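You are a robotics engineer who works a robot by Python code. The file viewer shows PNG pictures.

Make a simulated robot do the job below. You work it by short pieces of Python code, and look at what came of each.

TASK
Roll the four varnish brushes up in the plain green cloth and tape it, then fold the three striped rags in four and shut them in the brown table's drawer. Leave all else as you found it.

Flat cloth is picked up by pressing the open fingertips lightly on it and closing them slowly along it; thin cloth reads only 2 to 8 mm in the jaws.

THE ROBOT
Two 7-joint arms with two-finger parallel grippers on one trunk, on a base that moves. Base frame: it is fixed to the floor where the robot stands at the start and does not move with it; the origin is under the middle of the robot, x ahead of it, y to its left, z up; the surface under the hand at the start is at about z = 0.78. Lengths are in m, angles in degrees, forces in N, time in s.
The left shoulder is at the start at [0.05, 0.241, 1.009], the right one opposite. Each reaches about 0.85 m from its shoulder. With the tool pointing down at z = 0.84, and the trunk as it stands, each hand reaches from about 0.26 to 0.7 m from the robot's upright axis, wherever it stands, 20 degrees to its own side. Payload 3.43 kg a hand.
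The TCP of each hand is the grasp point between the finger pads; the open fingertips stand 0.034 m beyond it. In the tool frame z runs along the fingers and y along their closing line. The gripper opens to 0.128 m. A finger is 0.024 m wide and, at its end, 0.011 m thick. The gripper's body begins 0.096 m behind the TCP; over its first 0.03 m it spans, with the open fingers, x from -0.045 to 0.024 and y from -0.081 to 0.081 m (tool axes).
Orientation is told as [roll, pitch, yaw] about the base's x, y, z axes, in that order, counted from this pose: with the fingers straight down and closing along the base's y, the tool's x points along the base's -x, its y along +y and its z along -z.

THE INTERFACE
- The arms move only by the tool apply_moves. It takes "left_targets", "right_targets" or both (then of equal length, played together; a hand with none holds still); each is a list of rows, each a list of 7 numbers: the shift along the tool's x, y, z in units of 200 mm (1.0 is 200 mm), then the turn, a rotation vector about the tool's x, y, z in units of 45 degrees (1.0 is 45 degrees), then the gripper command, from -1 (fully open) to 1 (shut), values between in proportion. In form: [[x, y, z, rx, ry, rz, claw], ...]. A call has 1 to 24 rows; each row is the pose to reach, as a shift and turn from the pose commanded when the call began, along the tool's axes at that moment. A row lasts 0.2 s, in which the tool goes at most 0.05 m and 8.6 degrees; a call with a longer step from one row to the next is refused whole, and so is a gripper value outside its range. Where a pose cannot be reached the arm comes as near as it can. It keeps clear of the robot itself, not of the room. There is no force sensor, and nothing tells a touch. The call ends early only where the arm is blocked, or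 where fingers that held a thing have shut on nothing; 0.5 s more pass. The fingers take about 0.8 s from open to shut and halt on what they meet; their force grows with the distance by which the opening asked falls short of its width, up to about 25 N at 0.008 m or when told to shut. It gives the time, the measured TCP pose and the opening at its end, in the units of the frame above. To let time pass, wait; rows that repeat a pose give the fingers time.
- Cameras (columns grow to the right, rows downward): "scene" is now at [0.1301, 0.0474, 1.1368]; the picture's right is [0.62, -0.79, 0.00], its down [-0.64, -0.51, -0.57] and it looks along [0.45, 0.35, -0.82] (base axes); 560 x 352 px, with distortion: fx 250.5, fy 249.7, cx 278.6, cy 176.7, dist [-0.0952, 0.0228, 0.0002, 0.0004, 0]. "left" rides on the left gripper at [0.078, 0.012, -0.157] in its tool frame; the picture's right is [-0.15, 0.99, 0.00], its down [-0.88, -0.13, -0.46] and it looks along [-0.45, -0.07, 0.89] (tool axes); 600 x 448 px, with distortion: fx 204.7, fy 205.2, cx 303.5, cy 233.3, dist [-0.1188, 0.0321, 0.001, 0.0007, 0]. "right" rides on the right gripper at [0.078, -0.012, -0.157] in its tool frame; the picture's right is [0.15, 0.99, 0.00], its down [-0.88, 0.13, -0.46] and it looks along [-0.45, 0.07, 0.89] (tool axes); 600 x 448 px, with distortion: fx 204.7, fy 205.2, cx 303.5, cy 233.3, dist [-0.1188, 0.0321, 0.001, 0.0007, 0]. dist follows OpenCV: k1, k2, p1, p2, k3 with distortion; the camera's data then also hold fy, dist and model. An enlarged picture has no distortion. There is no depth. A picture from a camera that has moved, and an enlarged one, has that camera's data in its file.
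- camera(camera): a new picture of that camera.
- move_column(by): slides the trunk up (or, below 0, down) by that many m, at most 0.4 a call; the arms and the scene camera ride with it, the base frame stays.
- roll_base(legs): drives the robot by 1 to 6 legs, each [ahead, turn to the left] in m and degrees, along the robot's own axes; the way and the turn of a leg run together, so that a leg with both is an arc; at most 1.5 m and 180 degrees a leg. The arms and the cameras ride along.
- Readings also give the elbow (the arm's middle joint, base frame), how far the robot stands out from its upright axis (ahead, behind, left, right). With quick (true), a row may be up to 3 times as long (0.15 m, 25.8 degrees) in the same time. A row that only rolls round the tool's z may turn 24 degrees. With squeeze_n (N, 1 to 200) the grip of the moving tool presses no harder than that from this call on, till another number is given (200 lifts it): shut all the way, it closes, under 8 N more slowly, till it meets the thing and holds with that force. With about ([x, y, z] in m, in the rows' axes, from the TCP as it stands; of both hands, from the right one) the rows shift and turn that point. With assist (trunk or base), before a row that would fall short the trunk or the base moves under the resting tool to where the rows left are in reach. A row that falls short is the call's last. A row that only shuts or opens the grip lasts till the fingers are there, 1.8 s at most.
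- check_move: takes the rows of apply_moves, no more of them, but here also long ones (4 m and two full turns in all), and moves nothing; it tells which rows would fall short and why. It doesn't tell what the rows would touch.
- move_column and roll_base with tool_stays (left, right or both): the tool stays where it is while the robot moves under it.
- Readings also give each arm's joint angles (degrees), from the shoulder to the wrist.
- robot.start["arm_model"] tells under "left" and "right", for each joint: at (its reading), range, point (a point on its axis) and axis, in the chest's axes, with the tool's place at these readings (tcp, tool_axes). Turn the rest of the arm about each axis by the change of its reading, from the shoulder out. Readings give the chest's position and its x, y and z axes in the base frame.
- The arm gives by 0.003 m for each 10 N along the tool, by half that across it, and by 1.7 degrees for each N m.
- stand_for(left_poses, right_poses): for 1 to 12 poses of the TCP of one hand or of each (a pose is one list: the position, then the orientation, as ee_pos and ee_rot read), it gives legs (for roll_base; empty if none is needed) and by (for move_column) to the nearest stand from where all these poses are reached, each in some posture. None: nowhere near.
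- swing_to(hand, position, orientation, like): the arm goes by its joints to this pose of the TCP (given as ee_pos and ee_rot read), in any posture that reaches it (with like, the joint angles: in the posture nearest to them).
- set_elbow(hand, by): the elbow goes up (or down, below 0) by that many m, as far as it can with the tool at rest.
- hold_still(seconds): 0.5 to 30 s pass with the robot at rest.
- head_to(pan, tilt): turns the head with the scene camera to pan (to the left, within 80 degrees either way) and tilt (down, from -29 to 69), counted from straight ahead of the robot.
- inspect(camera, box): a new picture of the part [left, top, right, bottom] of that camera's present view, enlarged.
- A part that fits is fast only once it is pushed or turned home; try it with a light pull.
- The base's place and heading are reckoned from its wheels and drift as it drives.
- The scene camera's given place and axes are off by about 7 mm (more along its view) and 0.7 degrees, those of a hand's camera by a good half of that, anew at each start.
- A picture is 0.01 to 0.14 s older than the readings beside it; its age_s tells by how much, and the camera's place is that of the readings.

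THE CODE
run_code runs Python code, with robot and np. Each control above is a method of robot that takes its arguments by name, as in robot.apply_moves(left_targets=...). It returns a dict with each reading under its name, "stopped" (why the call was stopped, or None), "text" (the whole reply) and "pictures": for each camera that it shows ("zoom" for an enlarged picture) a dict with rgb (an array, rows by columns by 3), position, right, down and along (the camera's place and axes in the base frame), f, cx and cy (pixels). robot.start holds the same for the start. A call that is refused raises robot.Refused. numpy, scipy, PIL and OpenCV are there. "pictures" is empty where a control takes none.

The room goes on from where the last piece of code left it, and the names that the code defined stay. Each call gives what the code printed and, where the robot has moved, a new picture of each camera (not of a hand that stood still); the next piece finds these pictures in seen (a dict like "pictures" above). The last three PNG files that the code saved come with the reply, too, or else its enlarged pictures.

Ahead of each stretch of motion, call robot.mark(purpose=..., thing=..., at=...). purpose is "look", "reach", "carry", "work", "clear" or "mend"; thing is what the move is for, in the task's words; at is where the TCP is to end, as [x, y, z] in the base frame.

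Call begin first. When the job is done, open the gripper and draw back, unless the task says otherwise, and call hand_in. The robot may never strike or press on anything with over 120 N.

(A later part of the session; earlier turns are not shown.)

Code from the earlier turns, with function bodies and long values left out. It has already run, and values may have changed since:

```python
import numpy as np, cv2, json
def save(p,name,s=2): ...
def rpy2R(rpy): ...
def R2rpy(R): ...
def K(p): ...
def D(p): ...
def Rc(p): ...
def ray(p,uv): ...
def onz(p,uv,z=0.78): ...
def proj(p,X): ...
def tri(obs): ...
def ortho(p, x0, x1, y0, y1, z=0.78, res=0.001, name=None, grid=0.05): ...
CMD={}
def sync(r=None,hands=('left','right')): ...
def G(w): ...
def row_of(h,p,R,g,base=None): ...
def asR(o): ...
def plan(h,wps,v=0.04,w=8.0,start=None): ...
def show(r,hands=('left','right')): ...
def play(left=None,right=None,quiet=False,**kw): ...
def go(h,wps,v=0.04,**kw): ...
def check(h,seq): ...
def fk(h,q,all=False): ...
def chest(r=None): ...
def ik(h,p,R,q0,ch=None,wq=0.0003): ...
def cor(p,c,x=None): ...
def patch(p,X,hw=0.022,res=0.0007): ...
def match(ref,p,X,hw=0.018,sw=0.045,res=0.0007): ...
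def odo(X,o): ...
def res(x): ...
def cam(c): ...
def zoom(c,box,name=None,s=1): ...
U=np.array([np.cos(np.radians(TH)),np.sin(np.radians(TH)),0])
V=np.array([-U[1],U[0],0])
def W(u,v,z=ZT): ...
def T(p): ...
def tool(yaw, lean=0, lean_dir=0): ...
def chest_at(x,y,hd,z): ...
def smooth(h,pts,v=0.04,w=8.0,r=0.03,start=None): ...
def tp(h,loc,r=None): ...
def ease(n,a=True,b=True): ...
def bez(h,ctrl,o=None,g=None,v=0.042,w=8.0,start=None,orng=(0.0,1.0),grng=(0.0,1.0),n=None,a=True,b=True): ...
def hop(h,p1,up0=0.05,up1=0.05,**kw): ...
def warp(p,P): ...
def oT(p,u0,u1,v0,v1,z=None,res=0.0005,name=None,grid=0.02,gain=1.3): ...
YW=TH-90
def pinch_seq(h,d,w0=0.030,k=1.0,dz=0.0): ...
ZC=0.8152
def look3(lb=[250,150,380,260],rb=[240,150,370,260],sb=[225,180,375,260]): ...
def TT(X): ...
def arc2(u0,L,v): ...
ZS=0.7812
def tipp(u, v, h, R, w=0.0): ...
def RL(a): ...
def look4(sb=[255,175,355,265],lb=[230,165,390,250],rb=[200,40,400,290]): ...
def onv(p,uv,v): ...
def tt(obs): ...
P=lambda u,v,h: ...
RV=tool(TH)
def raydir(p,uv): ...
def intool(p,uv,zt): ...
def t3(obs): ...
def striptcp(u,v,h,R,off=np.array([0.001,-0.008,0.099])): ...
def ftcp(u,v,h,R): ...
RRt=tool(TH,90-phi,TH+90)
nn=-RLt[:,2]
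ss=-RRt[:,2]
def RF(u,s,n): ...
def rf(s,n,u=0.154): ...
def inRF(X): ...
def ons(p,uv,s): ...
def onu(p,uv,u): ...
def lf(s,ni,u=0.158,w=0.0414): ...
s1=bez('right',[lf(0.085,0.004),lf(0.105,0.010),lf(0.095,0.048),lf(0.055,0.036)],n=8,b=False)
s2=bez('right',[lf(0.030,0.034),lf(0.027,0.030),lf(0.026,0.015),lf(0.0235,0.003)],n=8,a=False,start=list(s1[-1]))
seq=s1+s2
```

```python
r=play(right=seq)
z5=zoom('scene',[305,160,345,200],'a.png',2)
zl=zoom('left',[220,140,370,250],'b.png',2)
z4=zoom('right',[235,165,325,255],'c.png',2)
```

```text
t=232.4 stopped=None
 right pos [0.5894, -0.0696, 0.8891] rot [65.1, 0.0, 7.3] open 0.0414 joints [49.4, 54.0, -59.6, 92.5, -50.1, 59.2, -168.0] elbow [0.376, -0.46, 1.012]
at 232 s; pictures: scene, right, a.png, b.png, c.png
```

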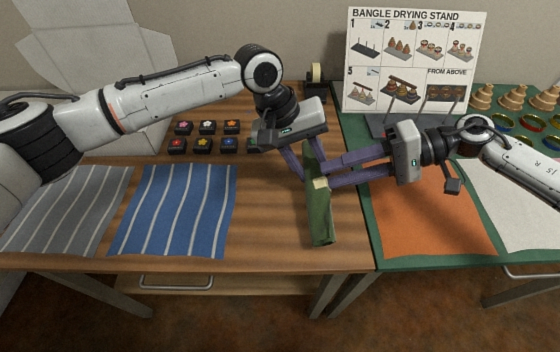

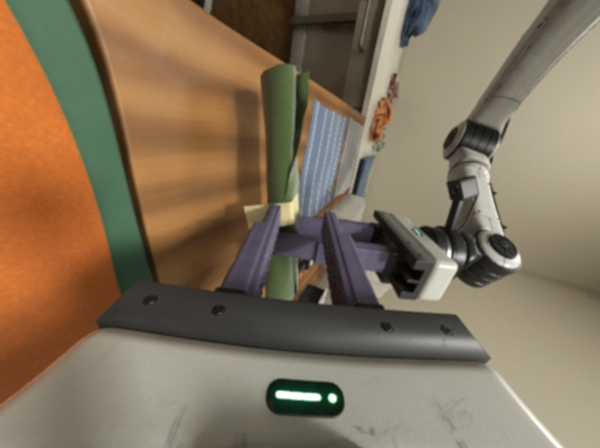

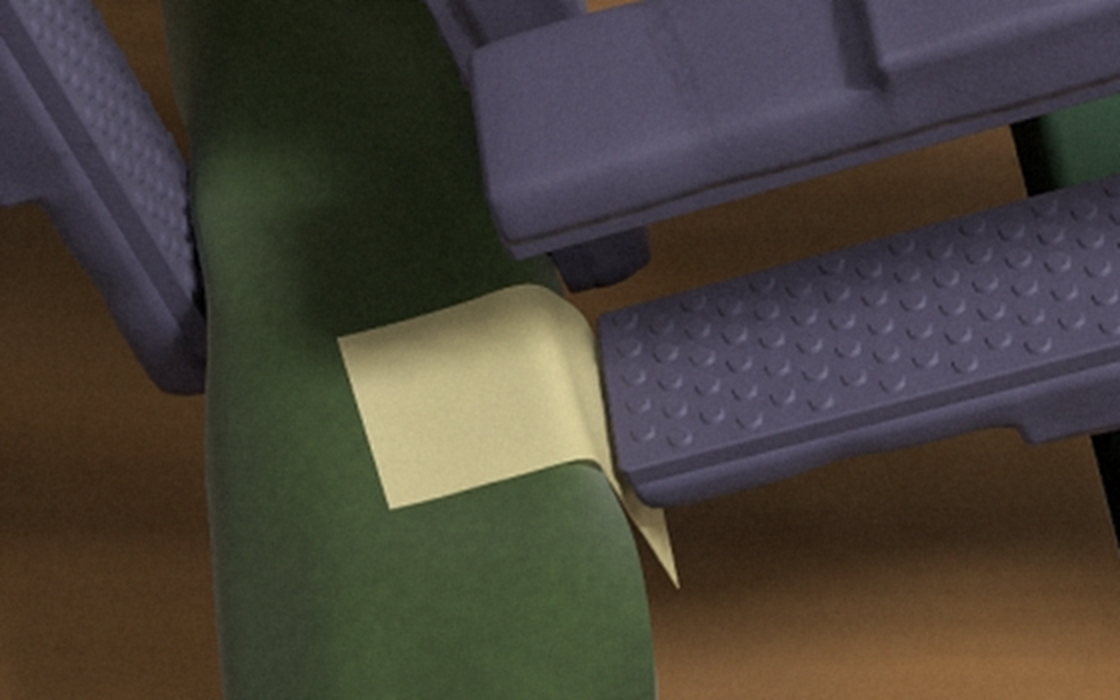

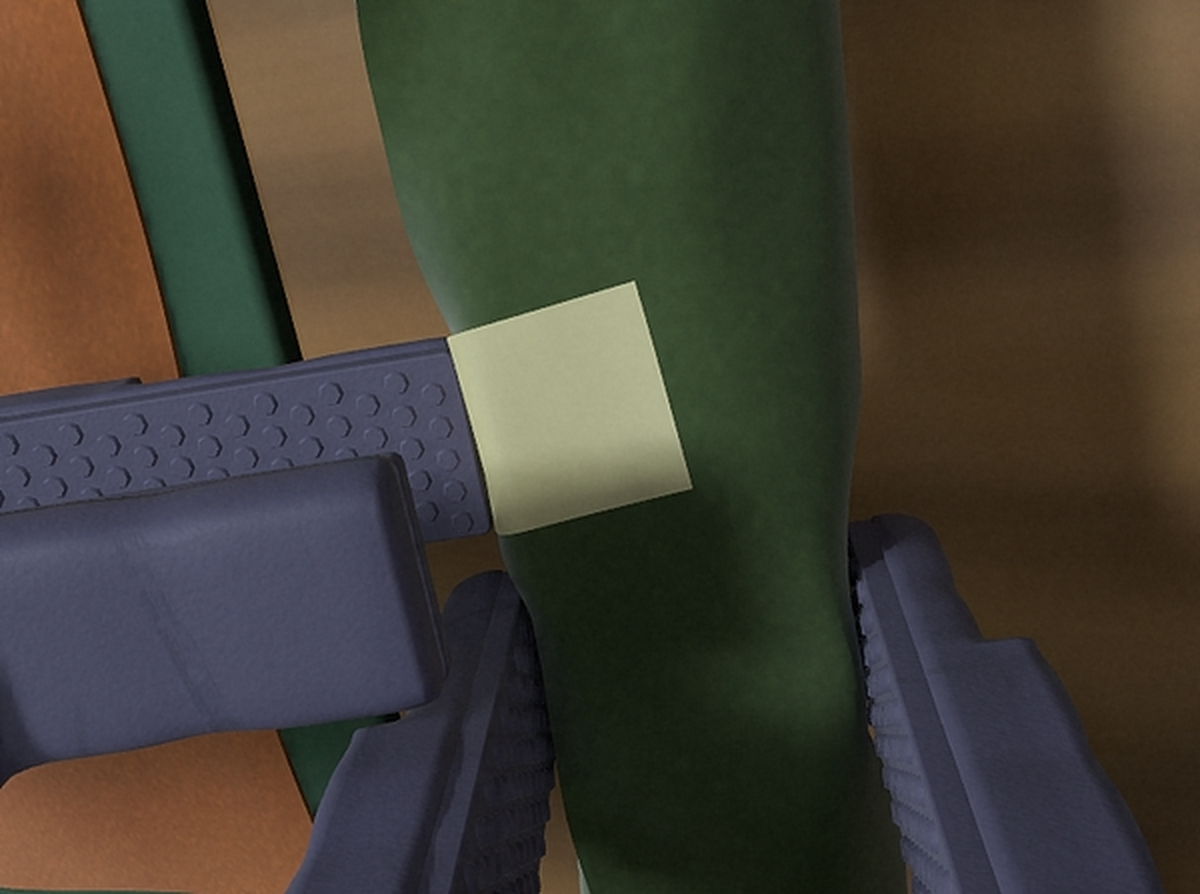

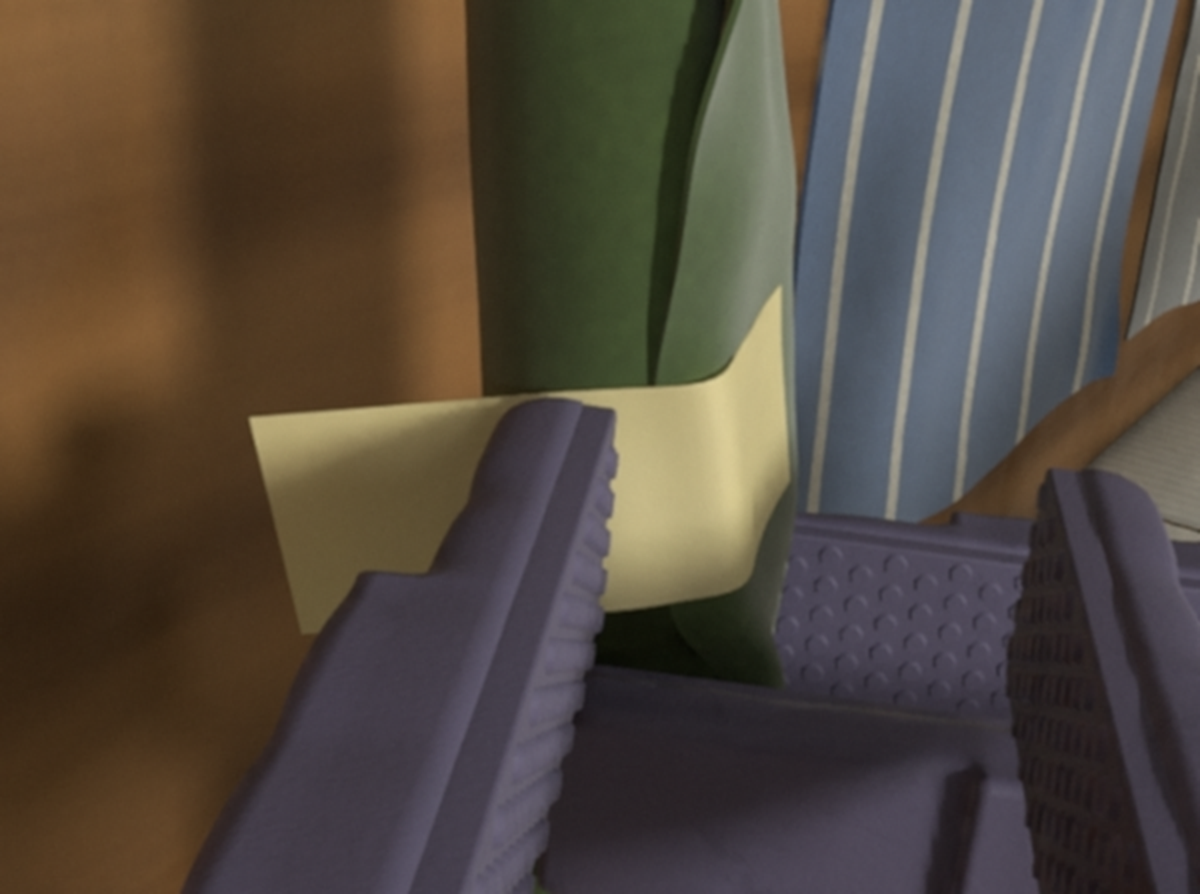

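```python
robot.mark(purpose='work',thing='tape',at=[float(x) for x in rf(-0.014,0.005,0.157)])
s1=bez('right',[lf(0.0228,-0.006),lf(0.020,-0.0065),lf(0.004,-0.0065),lf(-0.014,-0.006,0.157)],n=8)
ws=np.linspace(0.0414,0.023,6)[1:]
s2=[(lf(-0.014,-0.006,0.157,w),RRt,G(w)) for w in ws]
r=play(right=s1+s2)
z5=zoom('scene',[305,160,345,200],'a.png',2)
z4=zoom('right',[255,175,345,265],'c.png',2)
```

```text
t=235.2 stopped=None
 right pos [0.5854, -0.0439, 0.8569] rot [65.0, 0.0, 7.4] open 0.0228 joints [48.2, 50.1, -62.8, 90.8, -51.8, 55.3, -169.8] elbow [0.383, -0.445, 0.998]
at 236 s; pictures: scene, right, a.png, c.png
```

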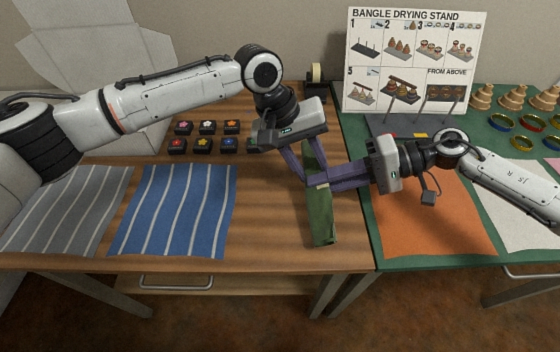

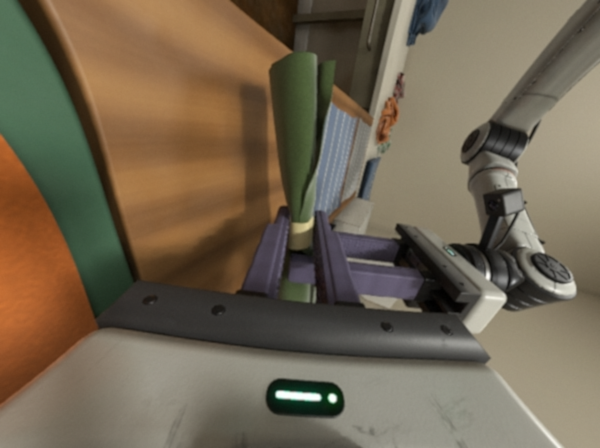

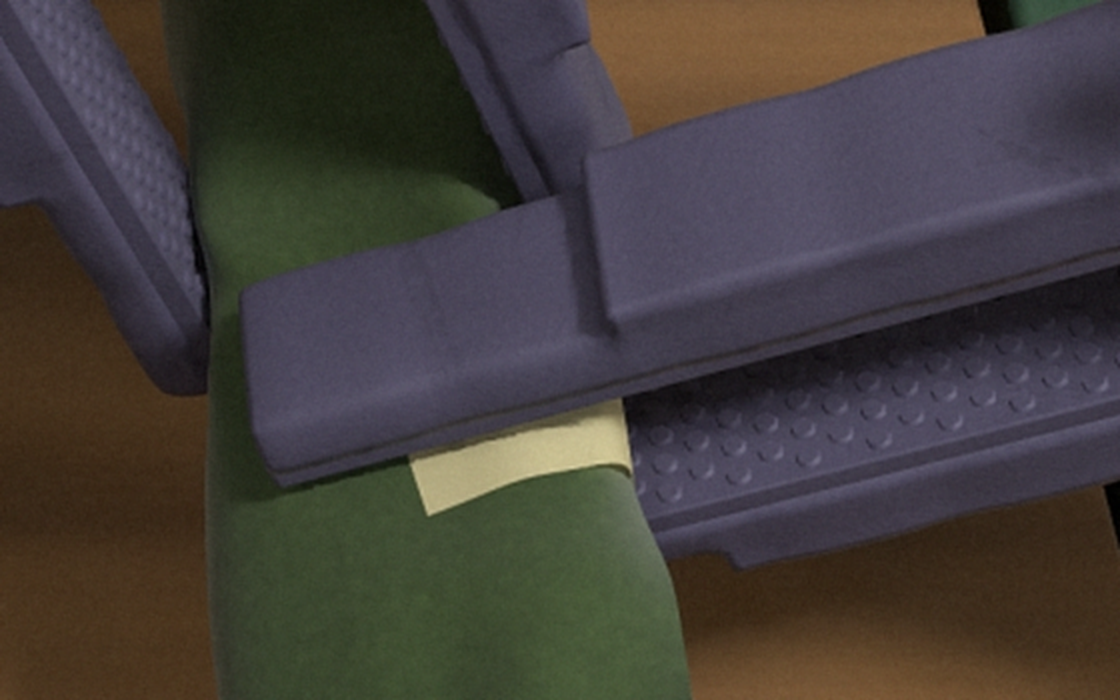

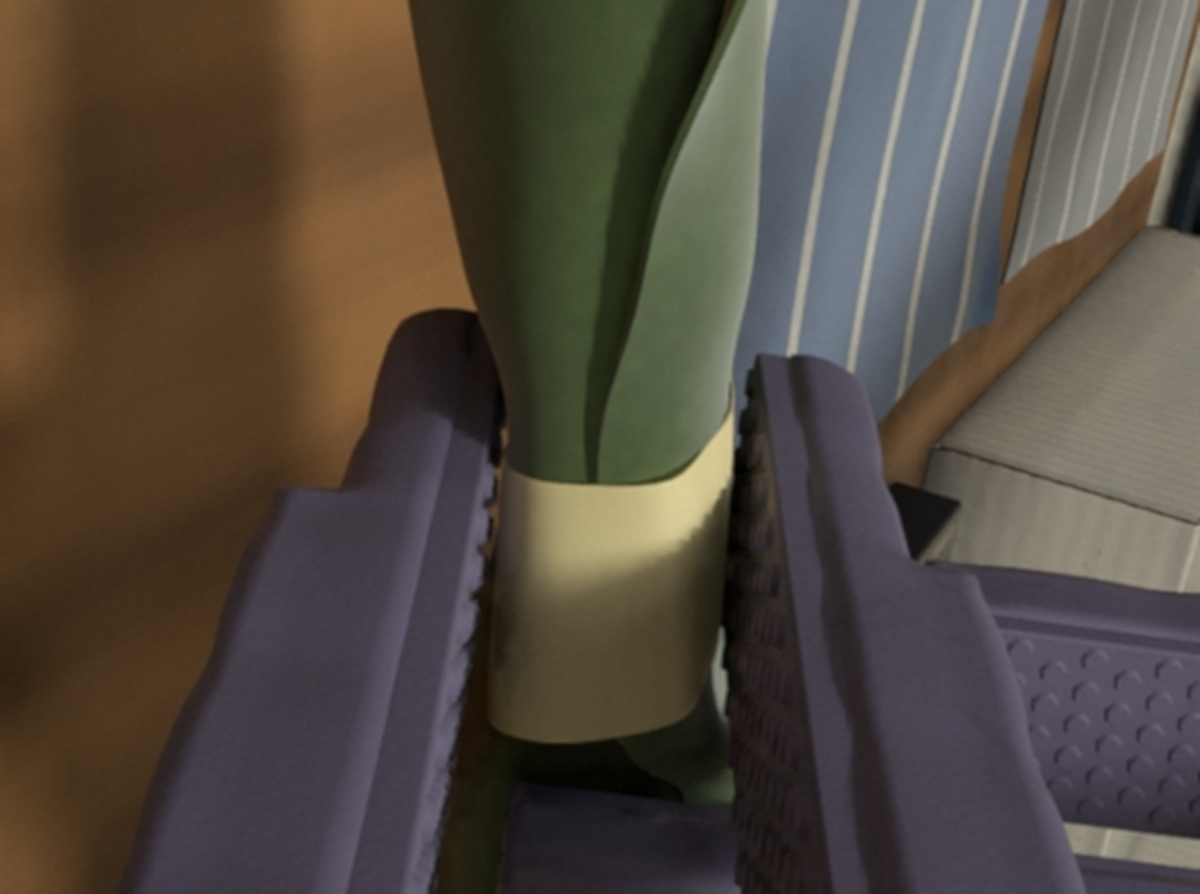

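```python
pc=CMD['right'][0]
r=play(right=[(pc,RRt,1.0)],squeeze_n=10)
z4=zoom('right',[255,175,345,265],'a.png',2)
r=play(right=[(pc,RRt,G(0.040))])
z5=zoom('scene',[305,160,345,200],'b.png',2)
z4=zoom('right',[255,175,345,265],'c.png',2)
print(r['text'][-900:])
```

```text
t=236.5 stopped=None
 right pos [0.5856, -0.0439, 0.8574] rot [65.1, -0.2, 7.5] open 0.0163 joints [48.2, 50.1, -62.7, 90.8, -51.7, 55.4, -170.0] elbow [0.383, -0.445, 0.998]
t=237.4 stopped=None
 right pos [0.5849, -0.0441, 0.8567] rot [65.1, -0.2, 7.5] open 0.0405 joints [48.0, 50.2, -62.7, 90.8, -51.7, 55.3, -170.1] elbow [0.382, -0.445, 0.997]
clock: 237.4
left_ee_pos: [0.6129, -0.0098, 0.8738]
left_ee_rot: [-24.6, -0.1, 7.2]
left_opening: 0.0412
left_joint angles: [79.4, 13.9, -82.8, 79.5, 89.8, -70.4, 63.0]
left_elbow: [0.423, 0.33, 1.079]
right_ee_pos: [0.5849, -0.0441, 0.8567]
right_ee_rot: [65.1, -0.2, 7.5]
right_opening: 0.0405
right_joint angles: [48.0, 50.2, -62.7, 90.8, -51.7, 55.3, -170.1]
right_elbow: [0.382, -0.445, 0.997]
right joints allow a turn about the tool's z of: [360.0, -10.0]
trunk travel left (down, up): [-0.304, 0.097]
robot x, y, heading: [0.1122, -0.0071, 7.3]
stands out: [0.54, 0.28, 0.36, 0.54]
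chest position: [0.1116, -0.008, 1.1324]
chest axes: [[0.9921, 0.1251, 0.0], [-0.1251, 0.9921, 0.0], [0.0, 0.0, 1.0]]
head pan, tilt: [0.1, 52.1]
at 239 s; pictures: scene, right, a.png, b.png, c.png
```

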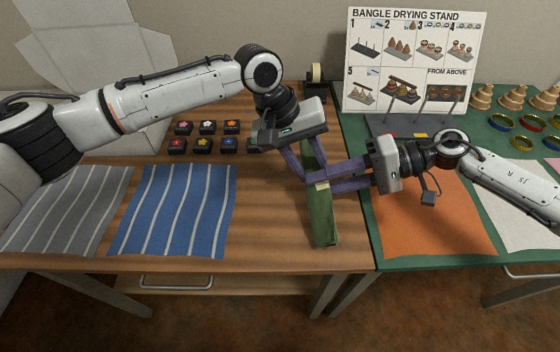

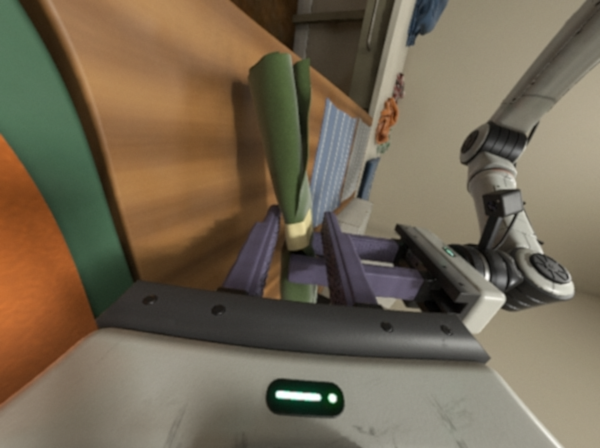

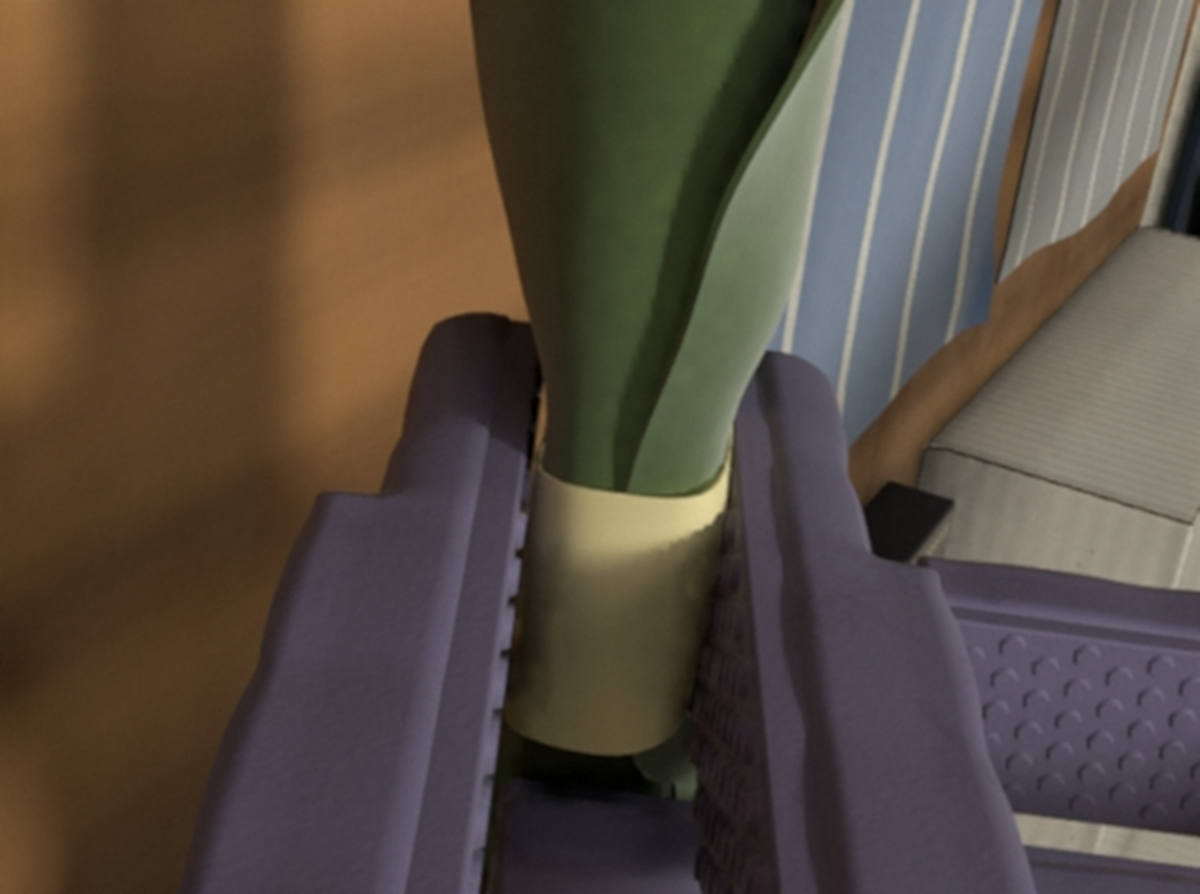

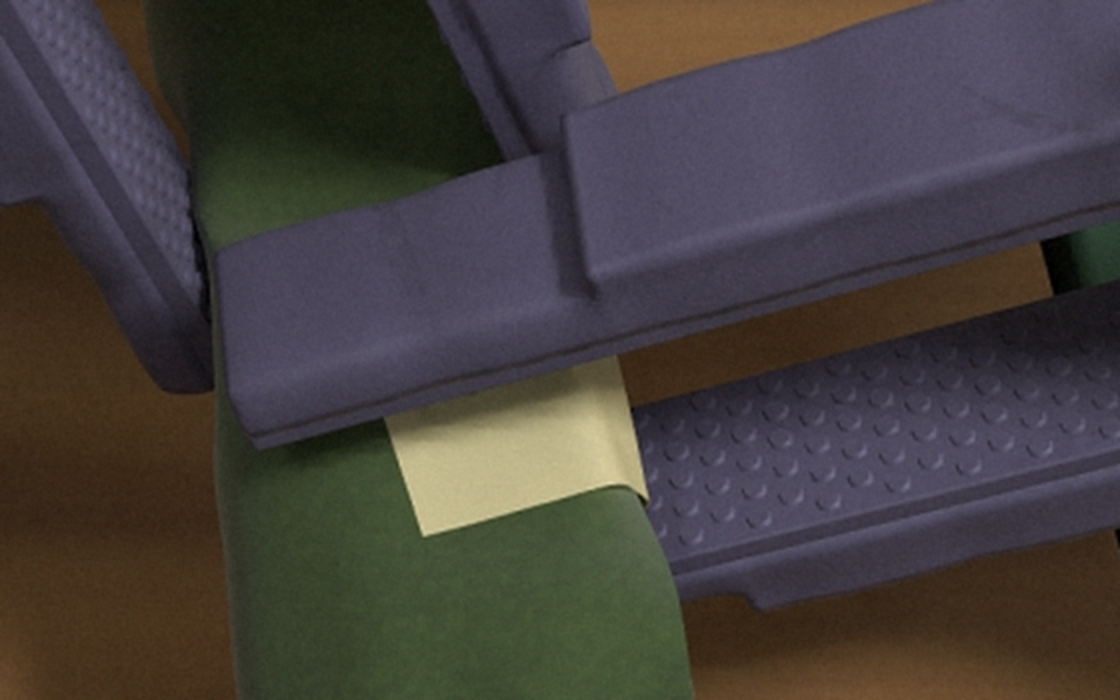

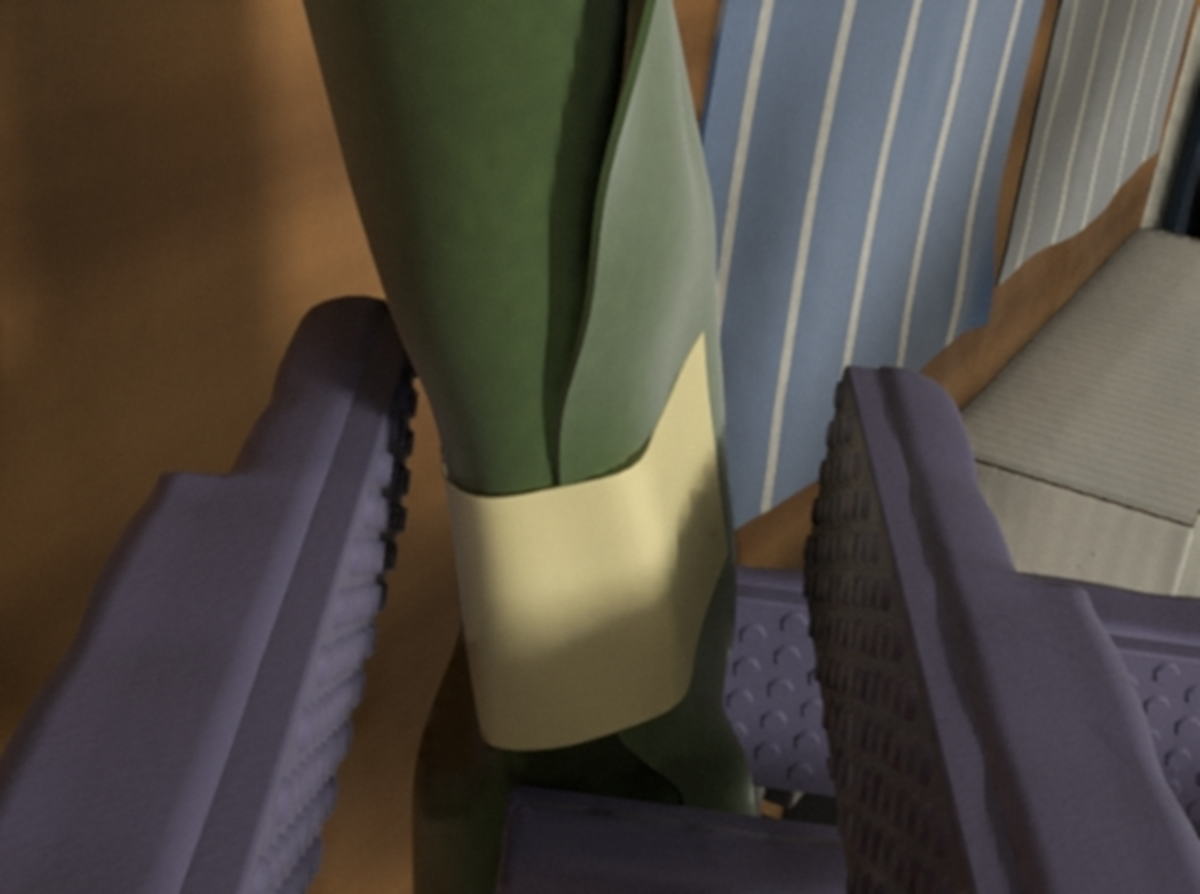

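```python
RY=tool(YW)
pR=CMD['right'][0]
pw=W(0.15,-0.125,ZC+0.13)
sR=bez('right',[pR+0.09*ss,pR+0.15*ss+np.array([0,0,0.02]),pw],o=RY,g=G(0.03),orng=(0.33,1.0),grng=(0.5,1.0),n=20)
pd=W(0.192,0.075,ZC+0.003)
sL0=[tuple(CMD['left'])]*4
sL=sL0+bez('left',[W(0.191,0.085,ZC+0.055),W(0.192,0.075,ZC+0.03),pd],o=RV,g=1.0,orng=(0.0,0.7),n=12)
for a,b in zip(sL,sR):
    print(np.round(TT(a[0]+0.034*a[1][:,2])),np.round(TT(b[0]+0.034*b[1][:,2])),np.round(R2rpy(b[1])))
c=check('right',sR)
```

```text
[190. 108.  62.] [157. 118.  63.] [65.  0.  7.]
[190. 108.  62.] [157. 113.  66.] [65.  0.  7.]
[190. 108.  62.] [157. 107.  68.] [65.  0.  7.]
[190. 108.  62.] [157. 100.  72.] [65.  0.  7.]
[190. 105.  62.] [157.  93.  76.] [65.  0.  7.]
[190. 101.  60.] [157.  85.  80.] [65.  0.  7.]
[190.  96.  57.] [157.  76.  84.] [65.  0.  7.]
[191.  91.  54.] [157.  67.  89.] [65.  0.  7.]
[191.  86.  48.] [157.  58.  94.] [65.  0.  7.]
[191.  82.  42.] [158.  48.  99.] [63.  2.  4.]
[192.  80.  34.] [160.  36. 102.] [59.  5. -2.]
[192.  78.  27.] [161.  25. 105.] [55.  8. -8.]
[192.  76.  19.] [162.  13. 109.] [ 50.  10. -14.]
[192.  76.  12.] [163.   0. 112.] [ 45.  12. -21.]
[192.  75.   7.] [163. -12. 115.] [ 40.  13. -28.]
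[192.  75.   3.] [163. -25. 117.] [ 35.  14. -35.]
CHECK right every row is in reach
at 239 s; pictures: scene
```

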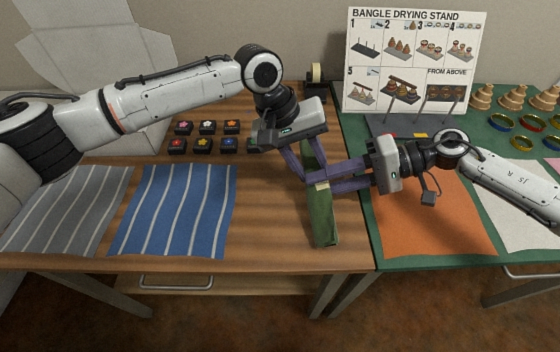

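```python
a1=bez('right',[pR+0.095*ss],g=G(0.040),n=4,b=False)
a2=bez('right',[pR+0.16*ss,pw+np.array([0,-0.02,0]),pw],o=RY,g=G(0.03),n=16,a=False,start=list(a1[-1]))
sR=a1+a2
sL=[tuple(CMD['left'])]*4+bez('left',[W(0.191,0.085,ZC+0.055),W(0.192,0.075,ZC+0.03),pd],o=RV,g=1.0,orng=(0.0,0.7),n=13)
sL+= [(pd,RV,G(0.072))]*3
for a,b in list(zip(sL,sR))[::2]:
    print(np.round(TT(a[0]+0.034*a[1][:,2])),np.round(TT(b[0]+0.034*b[1][:,2])),np.round(R2rpy(b[1])))
robot.mark(purpose='carry',thing='roll of brushes',at=[float(x) for x in pd])
r=play(left=sL,right=sR,squeeze_n=6)
zs=zoom('scene',[285,150,375,265],'a.png',2)
zr=zoom('right',[200,40,400,230],'b.png',2)
```

```text
[190. 108.  62.] [157. 110.  67.] [65.  0.  7.]
[190. 108.  62.] [157.  67.  87.] [65.  0.  7.]
[190. 105.  62.] [159.  26. 104.] [61.  3.  1.]
[190.  97.  58.] [162.   4. 107.] [ 53.   9. -10.]
[191.  88.  51.] [163. -17. 110.] [ 44.  12. -22.]
[191.  81.  39.] [163. -37. 113.] [ 36.  14. -33.]
[192.  78.  24.] [162. -55. 115.] [ 28.  14. -44.]
[192.  75.  12.] [160. -72. 118.] [ 21.  12. -53.]
[192.  75.   3.] [158. -88. 120.] [ 15.  10. -61.]
[192.  75.   3.] [ 156. -101.  122.] [ 10.   8. -68.]
t=245.2 stopped=None
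 left pos [0.6201, -0.0559, 0.8168] rot [0.2, 0.0, 7.1] open 0.0720 joints [81.3, -15.1, -93.0, 46.4, 84.3, -83.9, 61.9] elbow [0.4321, 0.175, 1.088]
 right pos [0.6059, -0.26, 0.9457] rot [0.0, -0.1, -82.7] open 0.0315 joints [79.1, 57.4, -66.8, 101.3, -93.2, 104.9, -47.8] elbow [0.402, -0.468, 1.106]
at 245 s; pictures: scene, right, left, a.png, b.png
```

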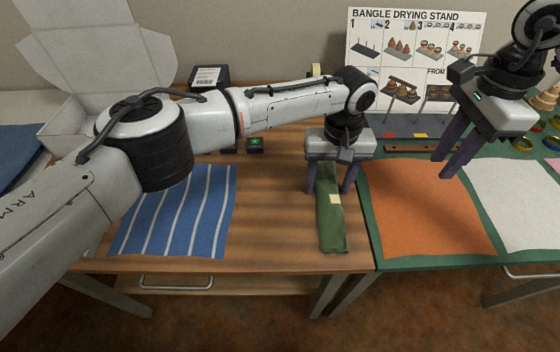

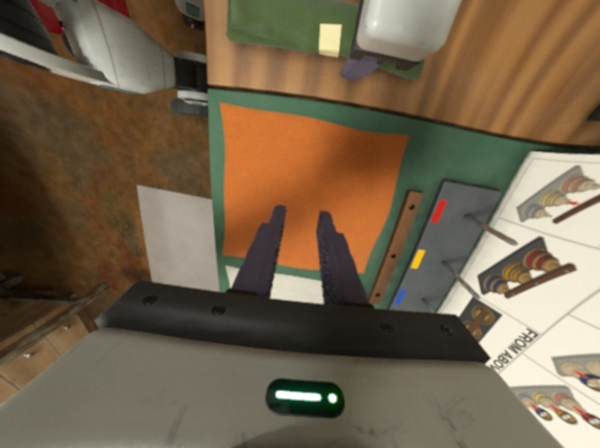

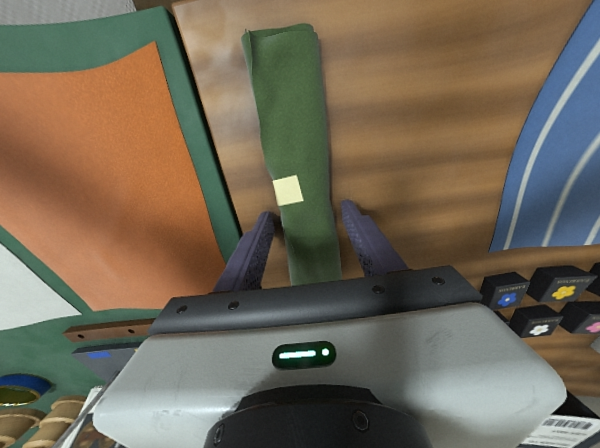

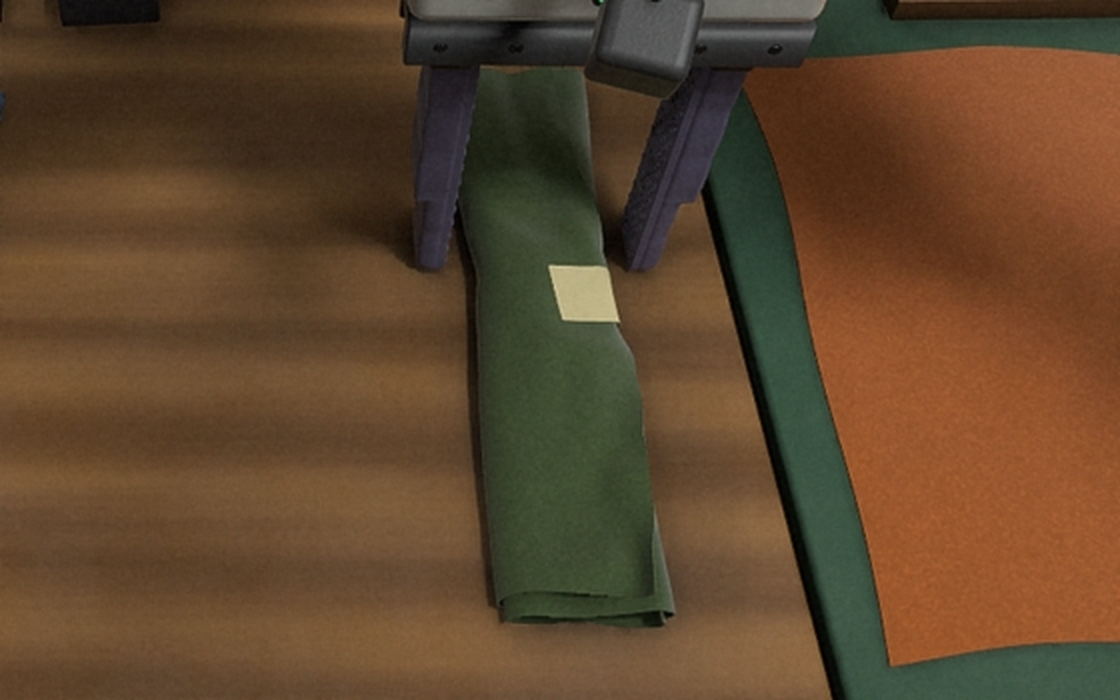

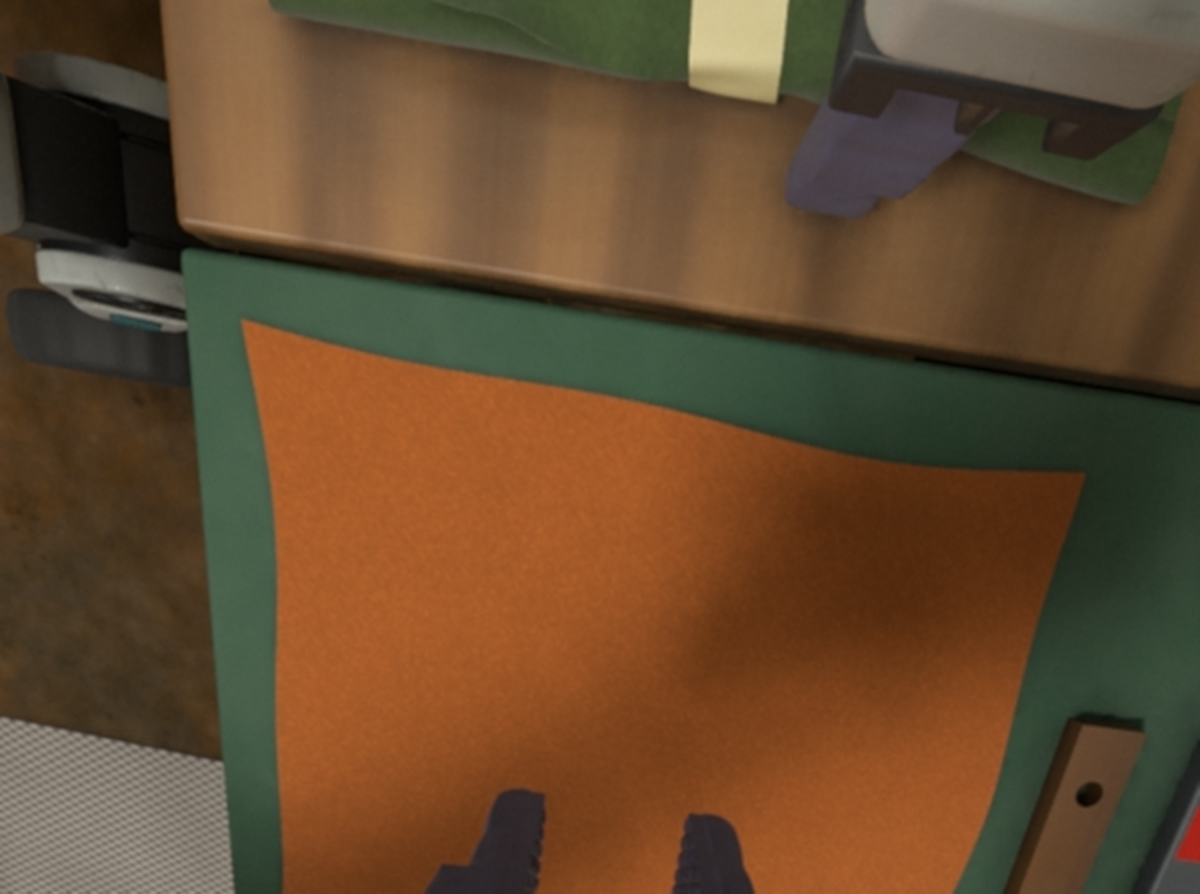

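```python
uc,vc=0.1485,0.422
hL=W(uc,vc+0.084,ZC+0.035); hR=W(uc,vc-0.084,ZC+0.035)
sL=bez('left',[pd+np.array([0,0,0.11]),hL+np.array([0,0,0.09]),hL],o=RY,g=G(0.030),orng=(0.15,0.9),grng=(0.2,0.7),n=17)
sR=bez('right',[W(0.15,0.1,ZC+0.14),hR+np.array([0,0,0.07]),hR],o=RY,g=G(0.030),n=17)
sR=[tuple(CMD['right'])]*2+sR; sL=sL+[sL[-1]]*2
print([int(1e3*(T(a[0])[1]-T(b[0])[1])) for a,b in zip(sL,sR)])
print([int(TT(a[0])[2]) for a in sL])
c=check('right',sR); c=check('left',sL)
```

```text
[202, 209, 208, 206, 204, 201, 197, 192, 187, 181, 176, 170, 165, 160, 157, 154, 155, 158, 164]
[49, 64, 78, 90, 100, 108, 115, 121, 125, 127, 128, 128, 127, 123, 119, 112, 104, 94, 81, 69, 69, 69]
CHECK right right hand would fall short: row 8, 9, 10, 11, 12, 13, 14, 15, 16, 17, 18, 19 (row 8: the arm would meet the other arm; short by 0.02 m and 0.0 degrees; no clear posture reaches the last pose from here; with assist the robot looks for a place from which the rows are in reach)
CHECK left every row is in reach
at 245 s; pictures: scene
```

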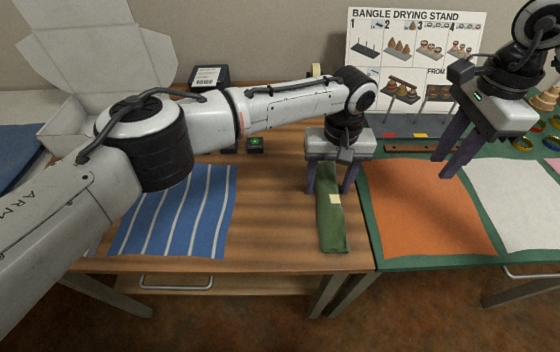

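```python
sL=bez('left',[pd+np.array([0,0,0.11]),hL+np.array([0,0,0.09]),hL],o=RY,g=G(0.030),orng=(0.15,0.9),grng=(0.2,0.7))
sR=bez('right',[W(0.15,0.1,ZC+0.14),hR+np.array([0,0,0.07]),hR],o=RY,g=G(0.030),n=19)
n=len(sL)+2
sR=[tuple(CMD['right'])]*(n-len(sR))+sR; sL=sL+[sL[-1]]*(n-len(sL))
print(n,[int(1e3*(T(a[0])[1]-T(b[0])[1])) for a,b in zip(sL,sR)])
from scipy.spatial.transform import Rotation as Rot
def rows_of(h,seq):
    p0,R0,_=CMD[h]; out=[]
    for p,R,g in seq:
        out.append(list(R0.T@(p-p0)/0.2)+list(np.degrees(Rot.from_matrix(R0.T@R).as_rotvec())/45)+[g])
    return [[float(x) for x in r_] for r_ in out]
def check2(sL,sR):
    k=max(1,int(np.ceil(len(sL)/24)))
    a=sL[::-1][::k][::-1]; b=sR[::-1][::k][::-1]
    c=robot.check_move(left_targets=rows_of('left',a),right_targets=rows_of('right',b)); print(c['text'][:600])
check2(sL,sR)
```

```text
22 [202, 209, 223, 229, 233, 238, 241, 243, 244, 244, 243, 241, 238, 234, 229, 223, 216, 207, 195, 181, 171, 167]
right hand would fall short: row 22 (row 22: the arm would meet the robot's body; short by 0.014 m and 0.0 degrees; no clear posture reaches the last pose from here; with assist the robot looks for a place from which the rows are in reach)
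at 245 s; pictures: scene
```

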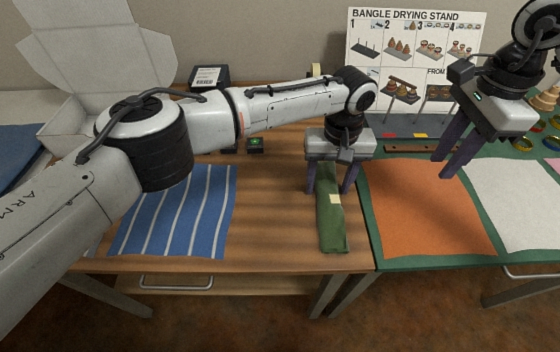

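```python
for half in (0.098,0.104):
    hL=W(uc,vc+half,ZC+0.035); hR=W(uc,vc-half,ZC+0.035)
    sL=bez('left',[pd+np.array([0,0,0.11]),hL+np.array([0,0,0.09]),hL],o=RY,g=G(0.030),orng=(0.15,0.9),grng=(0.2,0.7))
    sR=bez('right',[W(0.15,0.1,ZC+0.14),hR+np.array([0,0,0.07]),hR],o=RY,g=G(0.030),n=19)
    n=len(sL)+1
    sR=[tuple(CMD['right'])]*(n-len(sR))+sR; sL=sL+[sL[-1]]*(n-len(sL))
    ex=[(0,0,-0.037),(0,0,0.03),(0,0,0.105),(0.0,-0.04,0.105),(-0.06,-0.04,0.05),(-0.11,-0.04,-0.03)]
    eL=[(hL+a*U+b*V+np.array([0,0,c_]),RY,1) for a,b,c_ in ex]; eR=[(hR+a*U+b*V+np.array([0,0,c_]),RY,1) for a,b,c_ in ex]
    print(half); check2(sL[::2]+eL,sR[::2]+eR)
```

```text
0.098
every row is in reach
0.104
every row is in reach
at 245 s; pictures: scene
```

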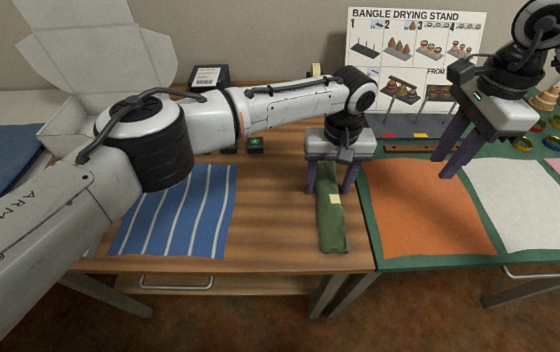

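```python
half=0.101
hL=W(uc,vc+half,ZC+0.030); hR=W(uc,vc-half,ZC+0.030)
sL=bez('left',[pd+np.array([0,0,0.11]),hL+np.array([0,0,0.09]),hL],o=RY,g=G(0.030),orng=(0.15,0.9),grng=(0.2,0.7))
sR=bez('right',[W(0.15,0.1,ZC+0.14),hR+np.array([0,0,0.07]),hR],o=RY,g=G(0.030),n=19)
n=len(sL)
sR=[tuple(CMD['right'])]*(n-len(sR))+sR
robot.mark(purpose='reach',thing='blue striped rag',at=[float(x) for x in W(uc,vc+half,0.813)])
r=play(left=sL,right=sR,squeeze_n=200)
cr=cam('right'); cl=cam('left')
oT(cr,0.0,0.32,0.26,0.58,z=ZS,name='a.png'); oT(cl,0.0,0.32,0.45,0.86,z=ZS,name='b.png')
```

```text
t=249.7 stopped=None
 left pos [0.5209, 0.3831, 0.8453] rot [0.2, 0.1, -82.7] open 0.0313 joints [85.4, 62.6, -93.2, 101.1, 86.3, -83.2, -51.1] elbow [0.256, 0.521, 1.117]
 right pos [0.5472, 0.1831, 0.8457] rot [0.0, -0.1, -82.5] open 0.0315 joints [82.1, -14.9, -88.5, 56.5, -98.3, 88.8, -18.9] elbow [0.468, -0.106, 1.091]
at 250 s; pictures: scene, right, left, a.png, b.png
```

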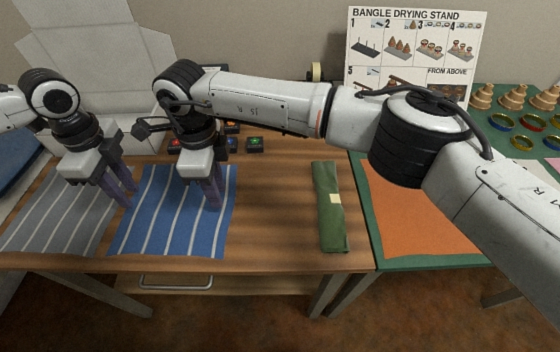

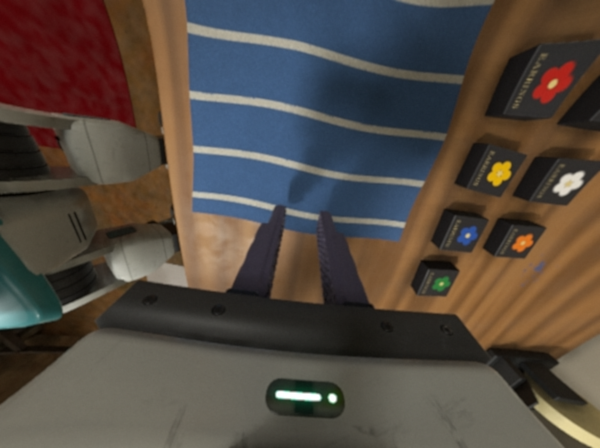

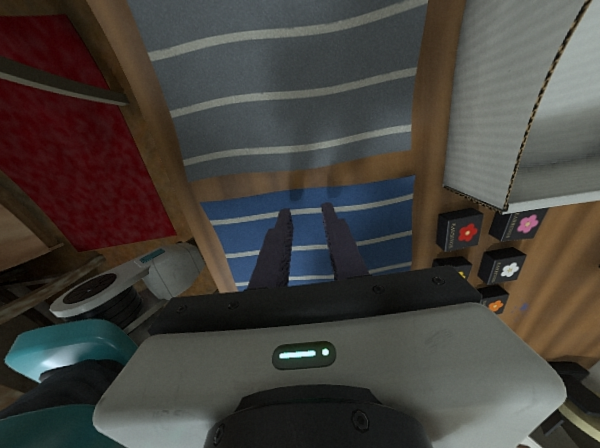

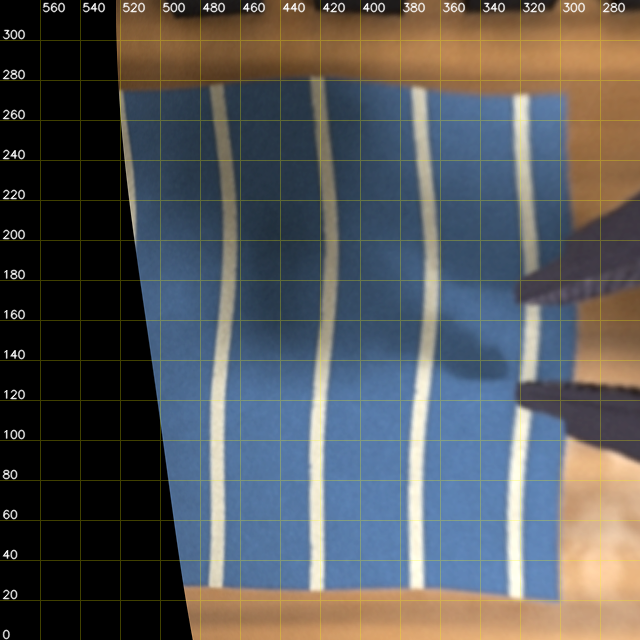

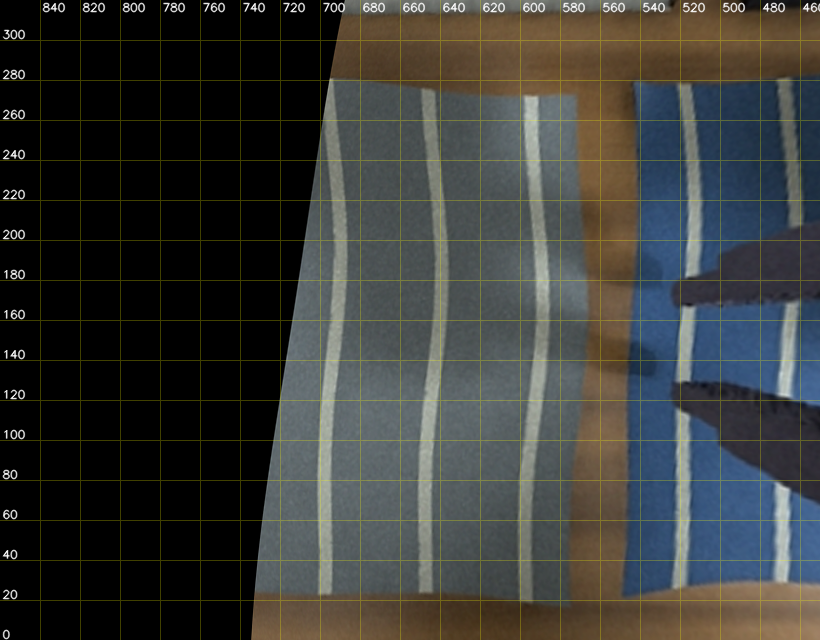

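```python
qL=W(0.152,0.518,0.8130); qR=W(0.147,0.320,0.8130)
sL=bez('left',[qL+np.array([0,0,0.012]),qL],g=G(0.030),n=5); sR=bez('right',[qR+np.array([0,0,0.012]),qR],g=G(0.030),n=5)
r=play(left=sL,right=sR)
pL_=pinch_seq('left',U,0.030,k=0.0); pR_=pinch_seq('right',U,0.030,k=0.0)
print([(np.round(s_[0][2],4),round(s_[2],2)) for s_ in pL_])
```

```text
t=251.8 stopped=None
 left pos [0.5259, 0.3774, 0.8157] rot [0.2, 0.3, -82.8] open 0.0301 joints [82.0, 60.5, -94.0, 99.1, 84.0, -79.9, -50.6] elbow [0.265, 0.516, 1.106]
 right pos [0.546, 0.1818, 0.8155] rot [0.2, -0.1, -82.5] open 0.0301 joints [79.2, -14.9, -90.7, 55.8, -100.0, 85.9, -19.1] elbow [0.466, -0.106, 1.076]
[(np.float64(0.813), 0.59), (np.float64(0.813), 0.66), (np.float64(0.813), 0.72), (np.float64(0.813), 0.78), (np.float64(0.813), 0.84), (np.float64(0.813), 0.91), (np.float64(0.813), 1.0), (np.float64(0.813), 1.0)]
at 252 s; pictures: scene, right, left
```

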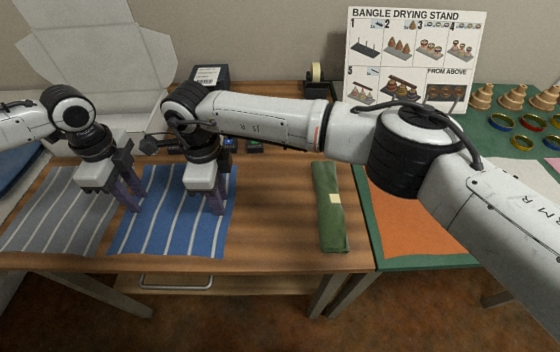

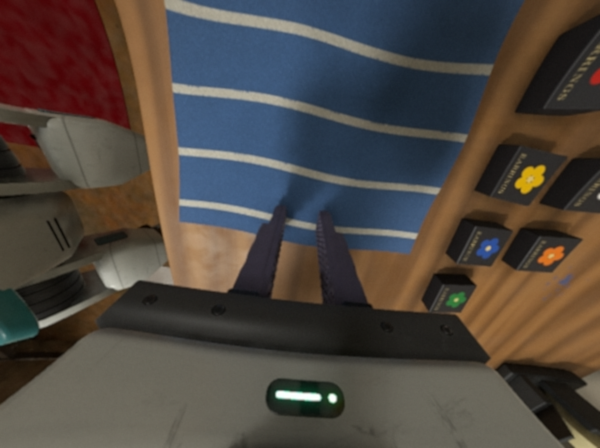

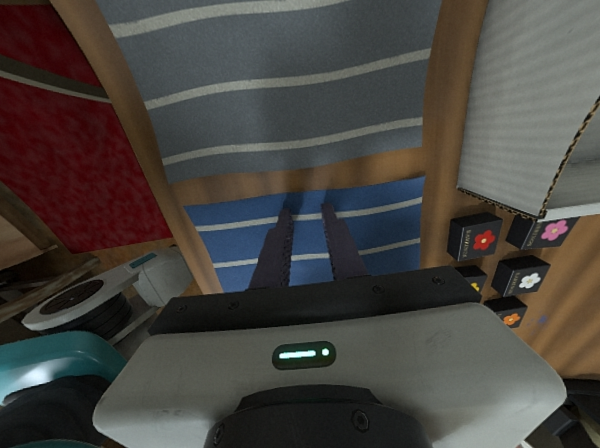

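```python
robot.mark(purpose='work',thing='blue striped rag',at=[float(x) for x in qL])
r=play(left=pL_,right=pR_)
zs=zoom('scene',[95,150,255,270],'a.png',2)
zr=zoom('right',[160,10,480,250],'b.png',2)
```

```text
t=255.4 stopped=None
 left pos [0.5256, 0.3779, 0.8158] rot [0.3, 0.2, -83.0] open 0.0023 joints [81.9, 60.7, -93.9, 99.3, 84.0, -79.8, -50.9] elbow [0.264, 0.517, 1.106]
 right pos [0.5456, 0.1817, 0.8155] rot [0.1, 0.0, -82.8] open 0.0023 joints [79.2, -14.8, -90.7, 56.0, -99.9, 85.9, -18.8] elbow [0.466, -0.107, 1.076]
at 255 s; pictures: scene, right, left, a.png, b.png
```

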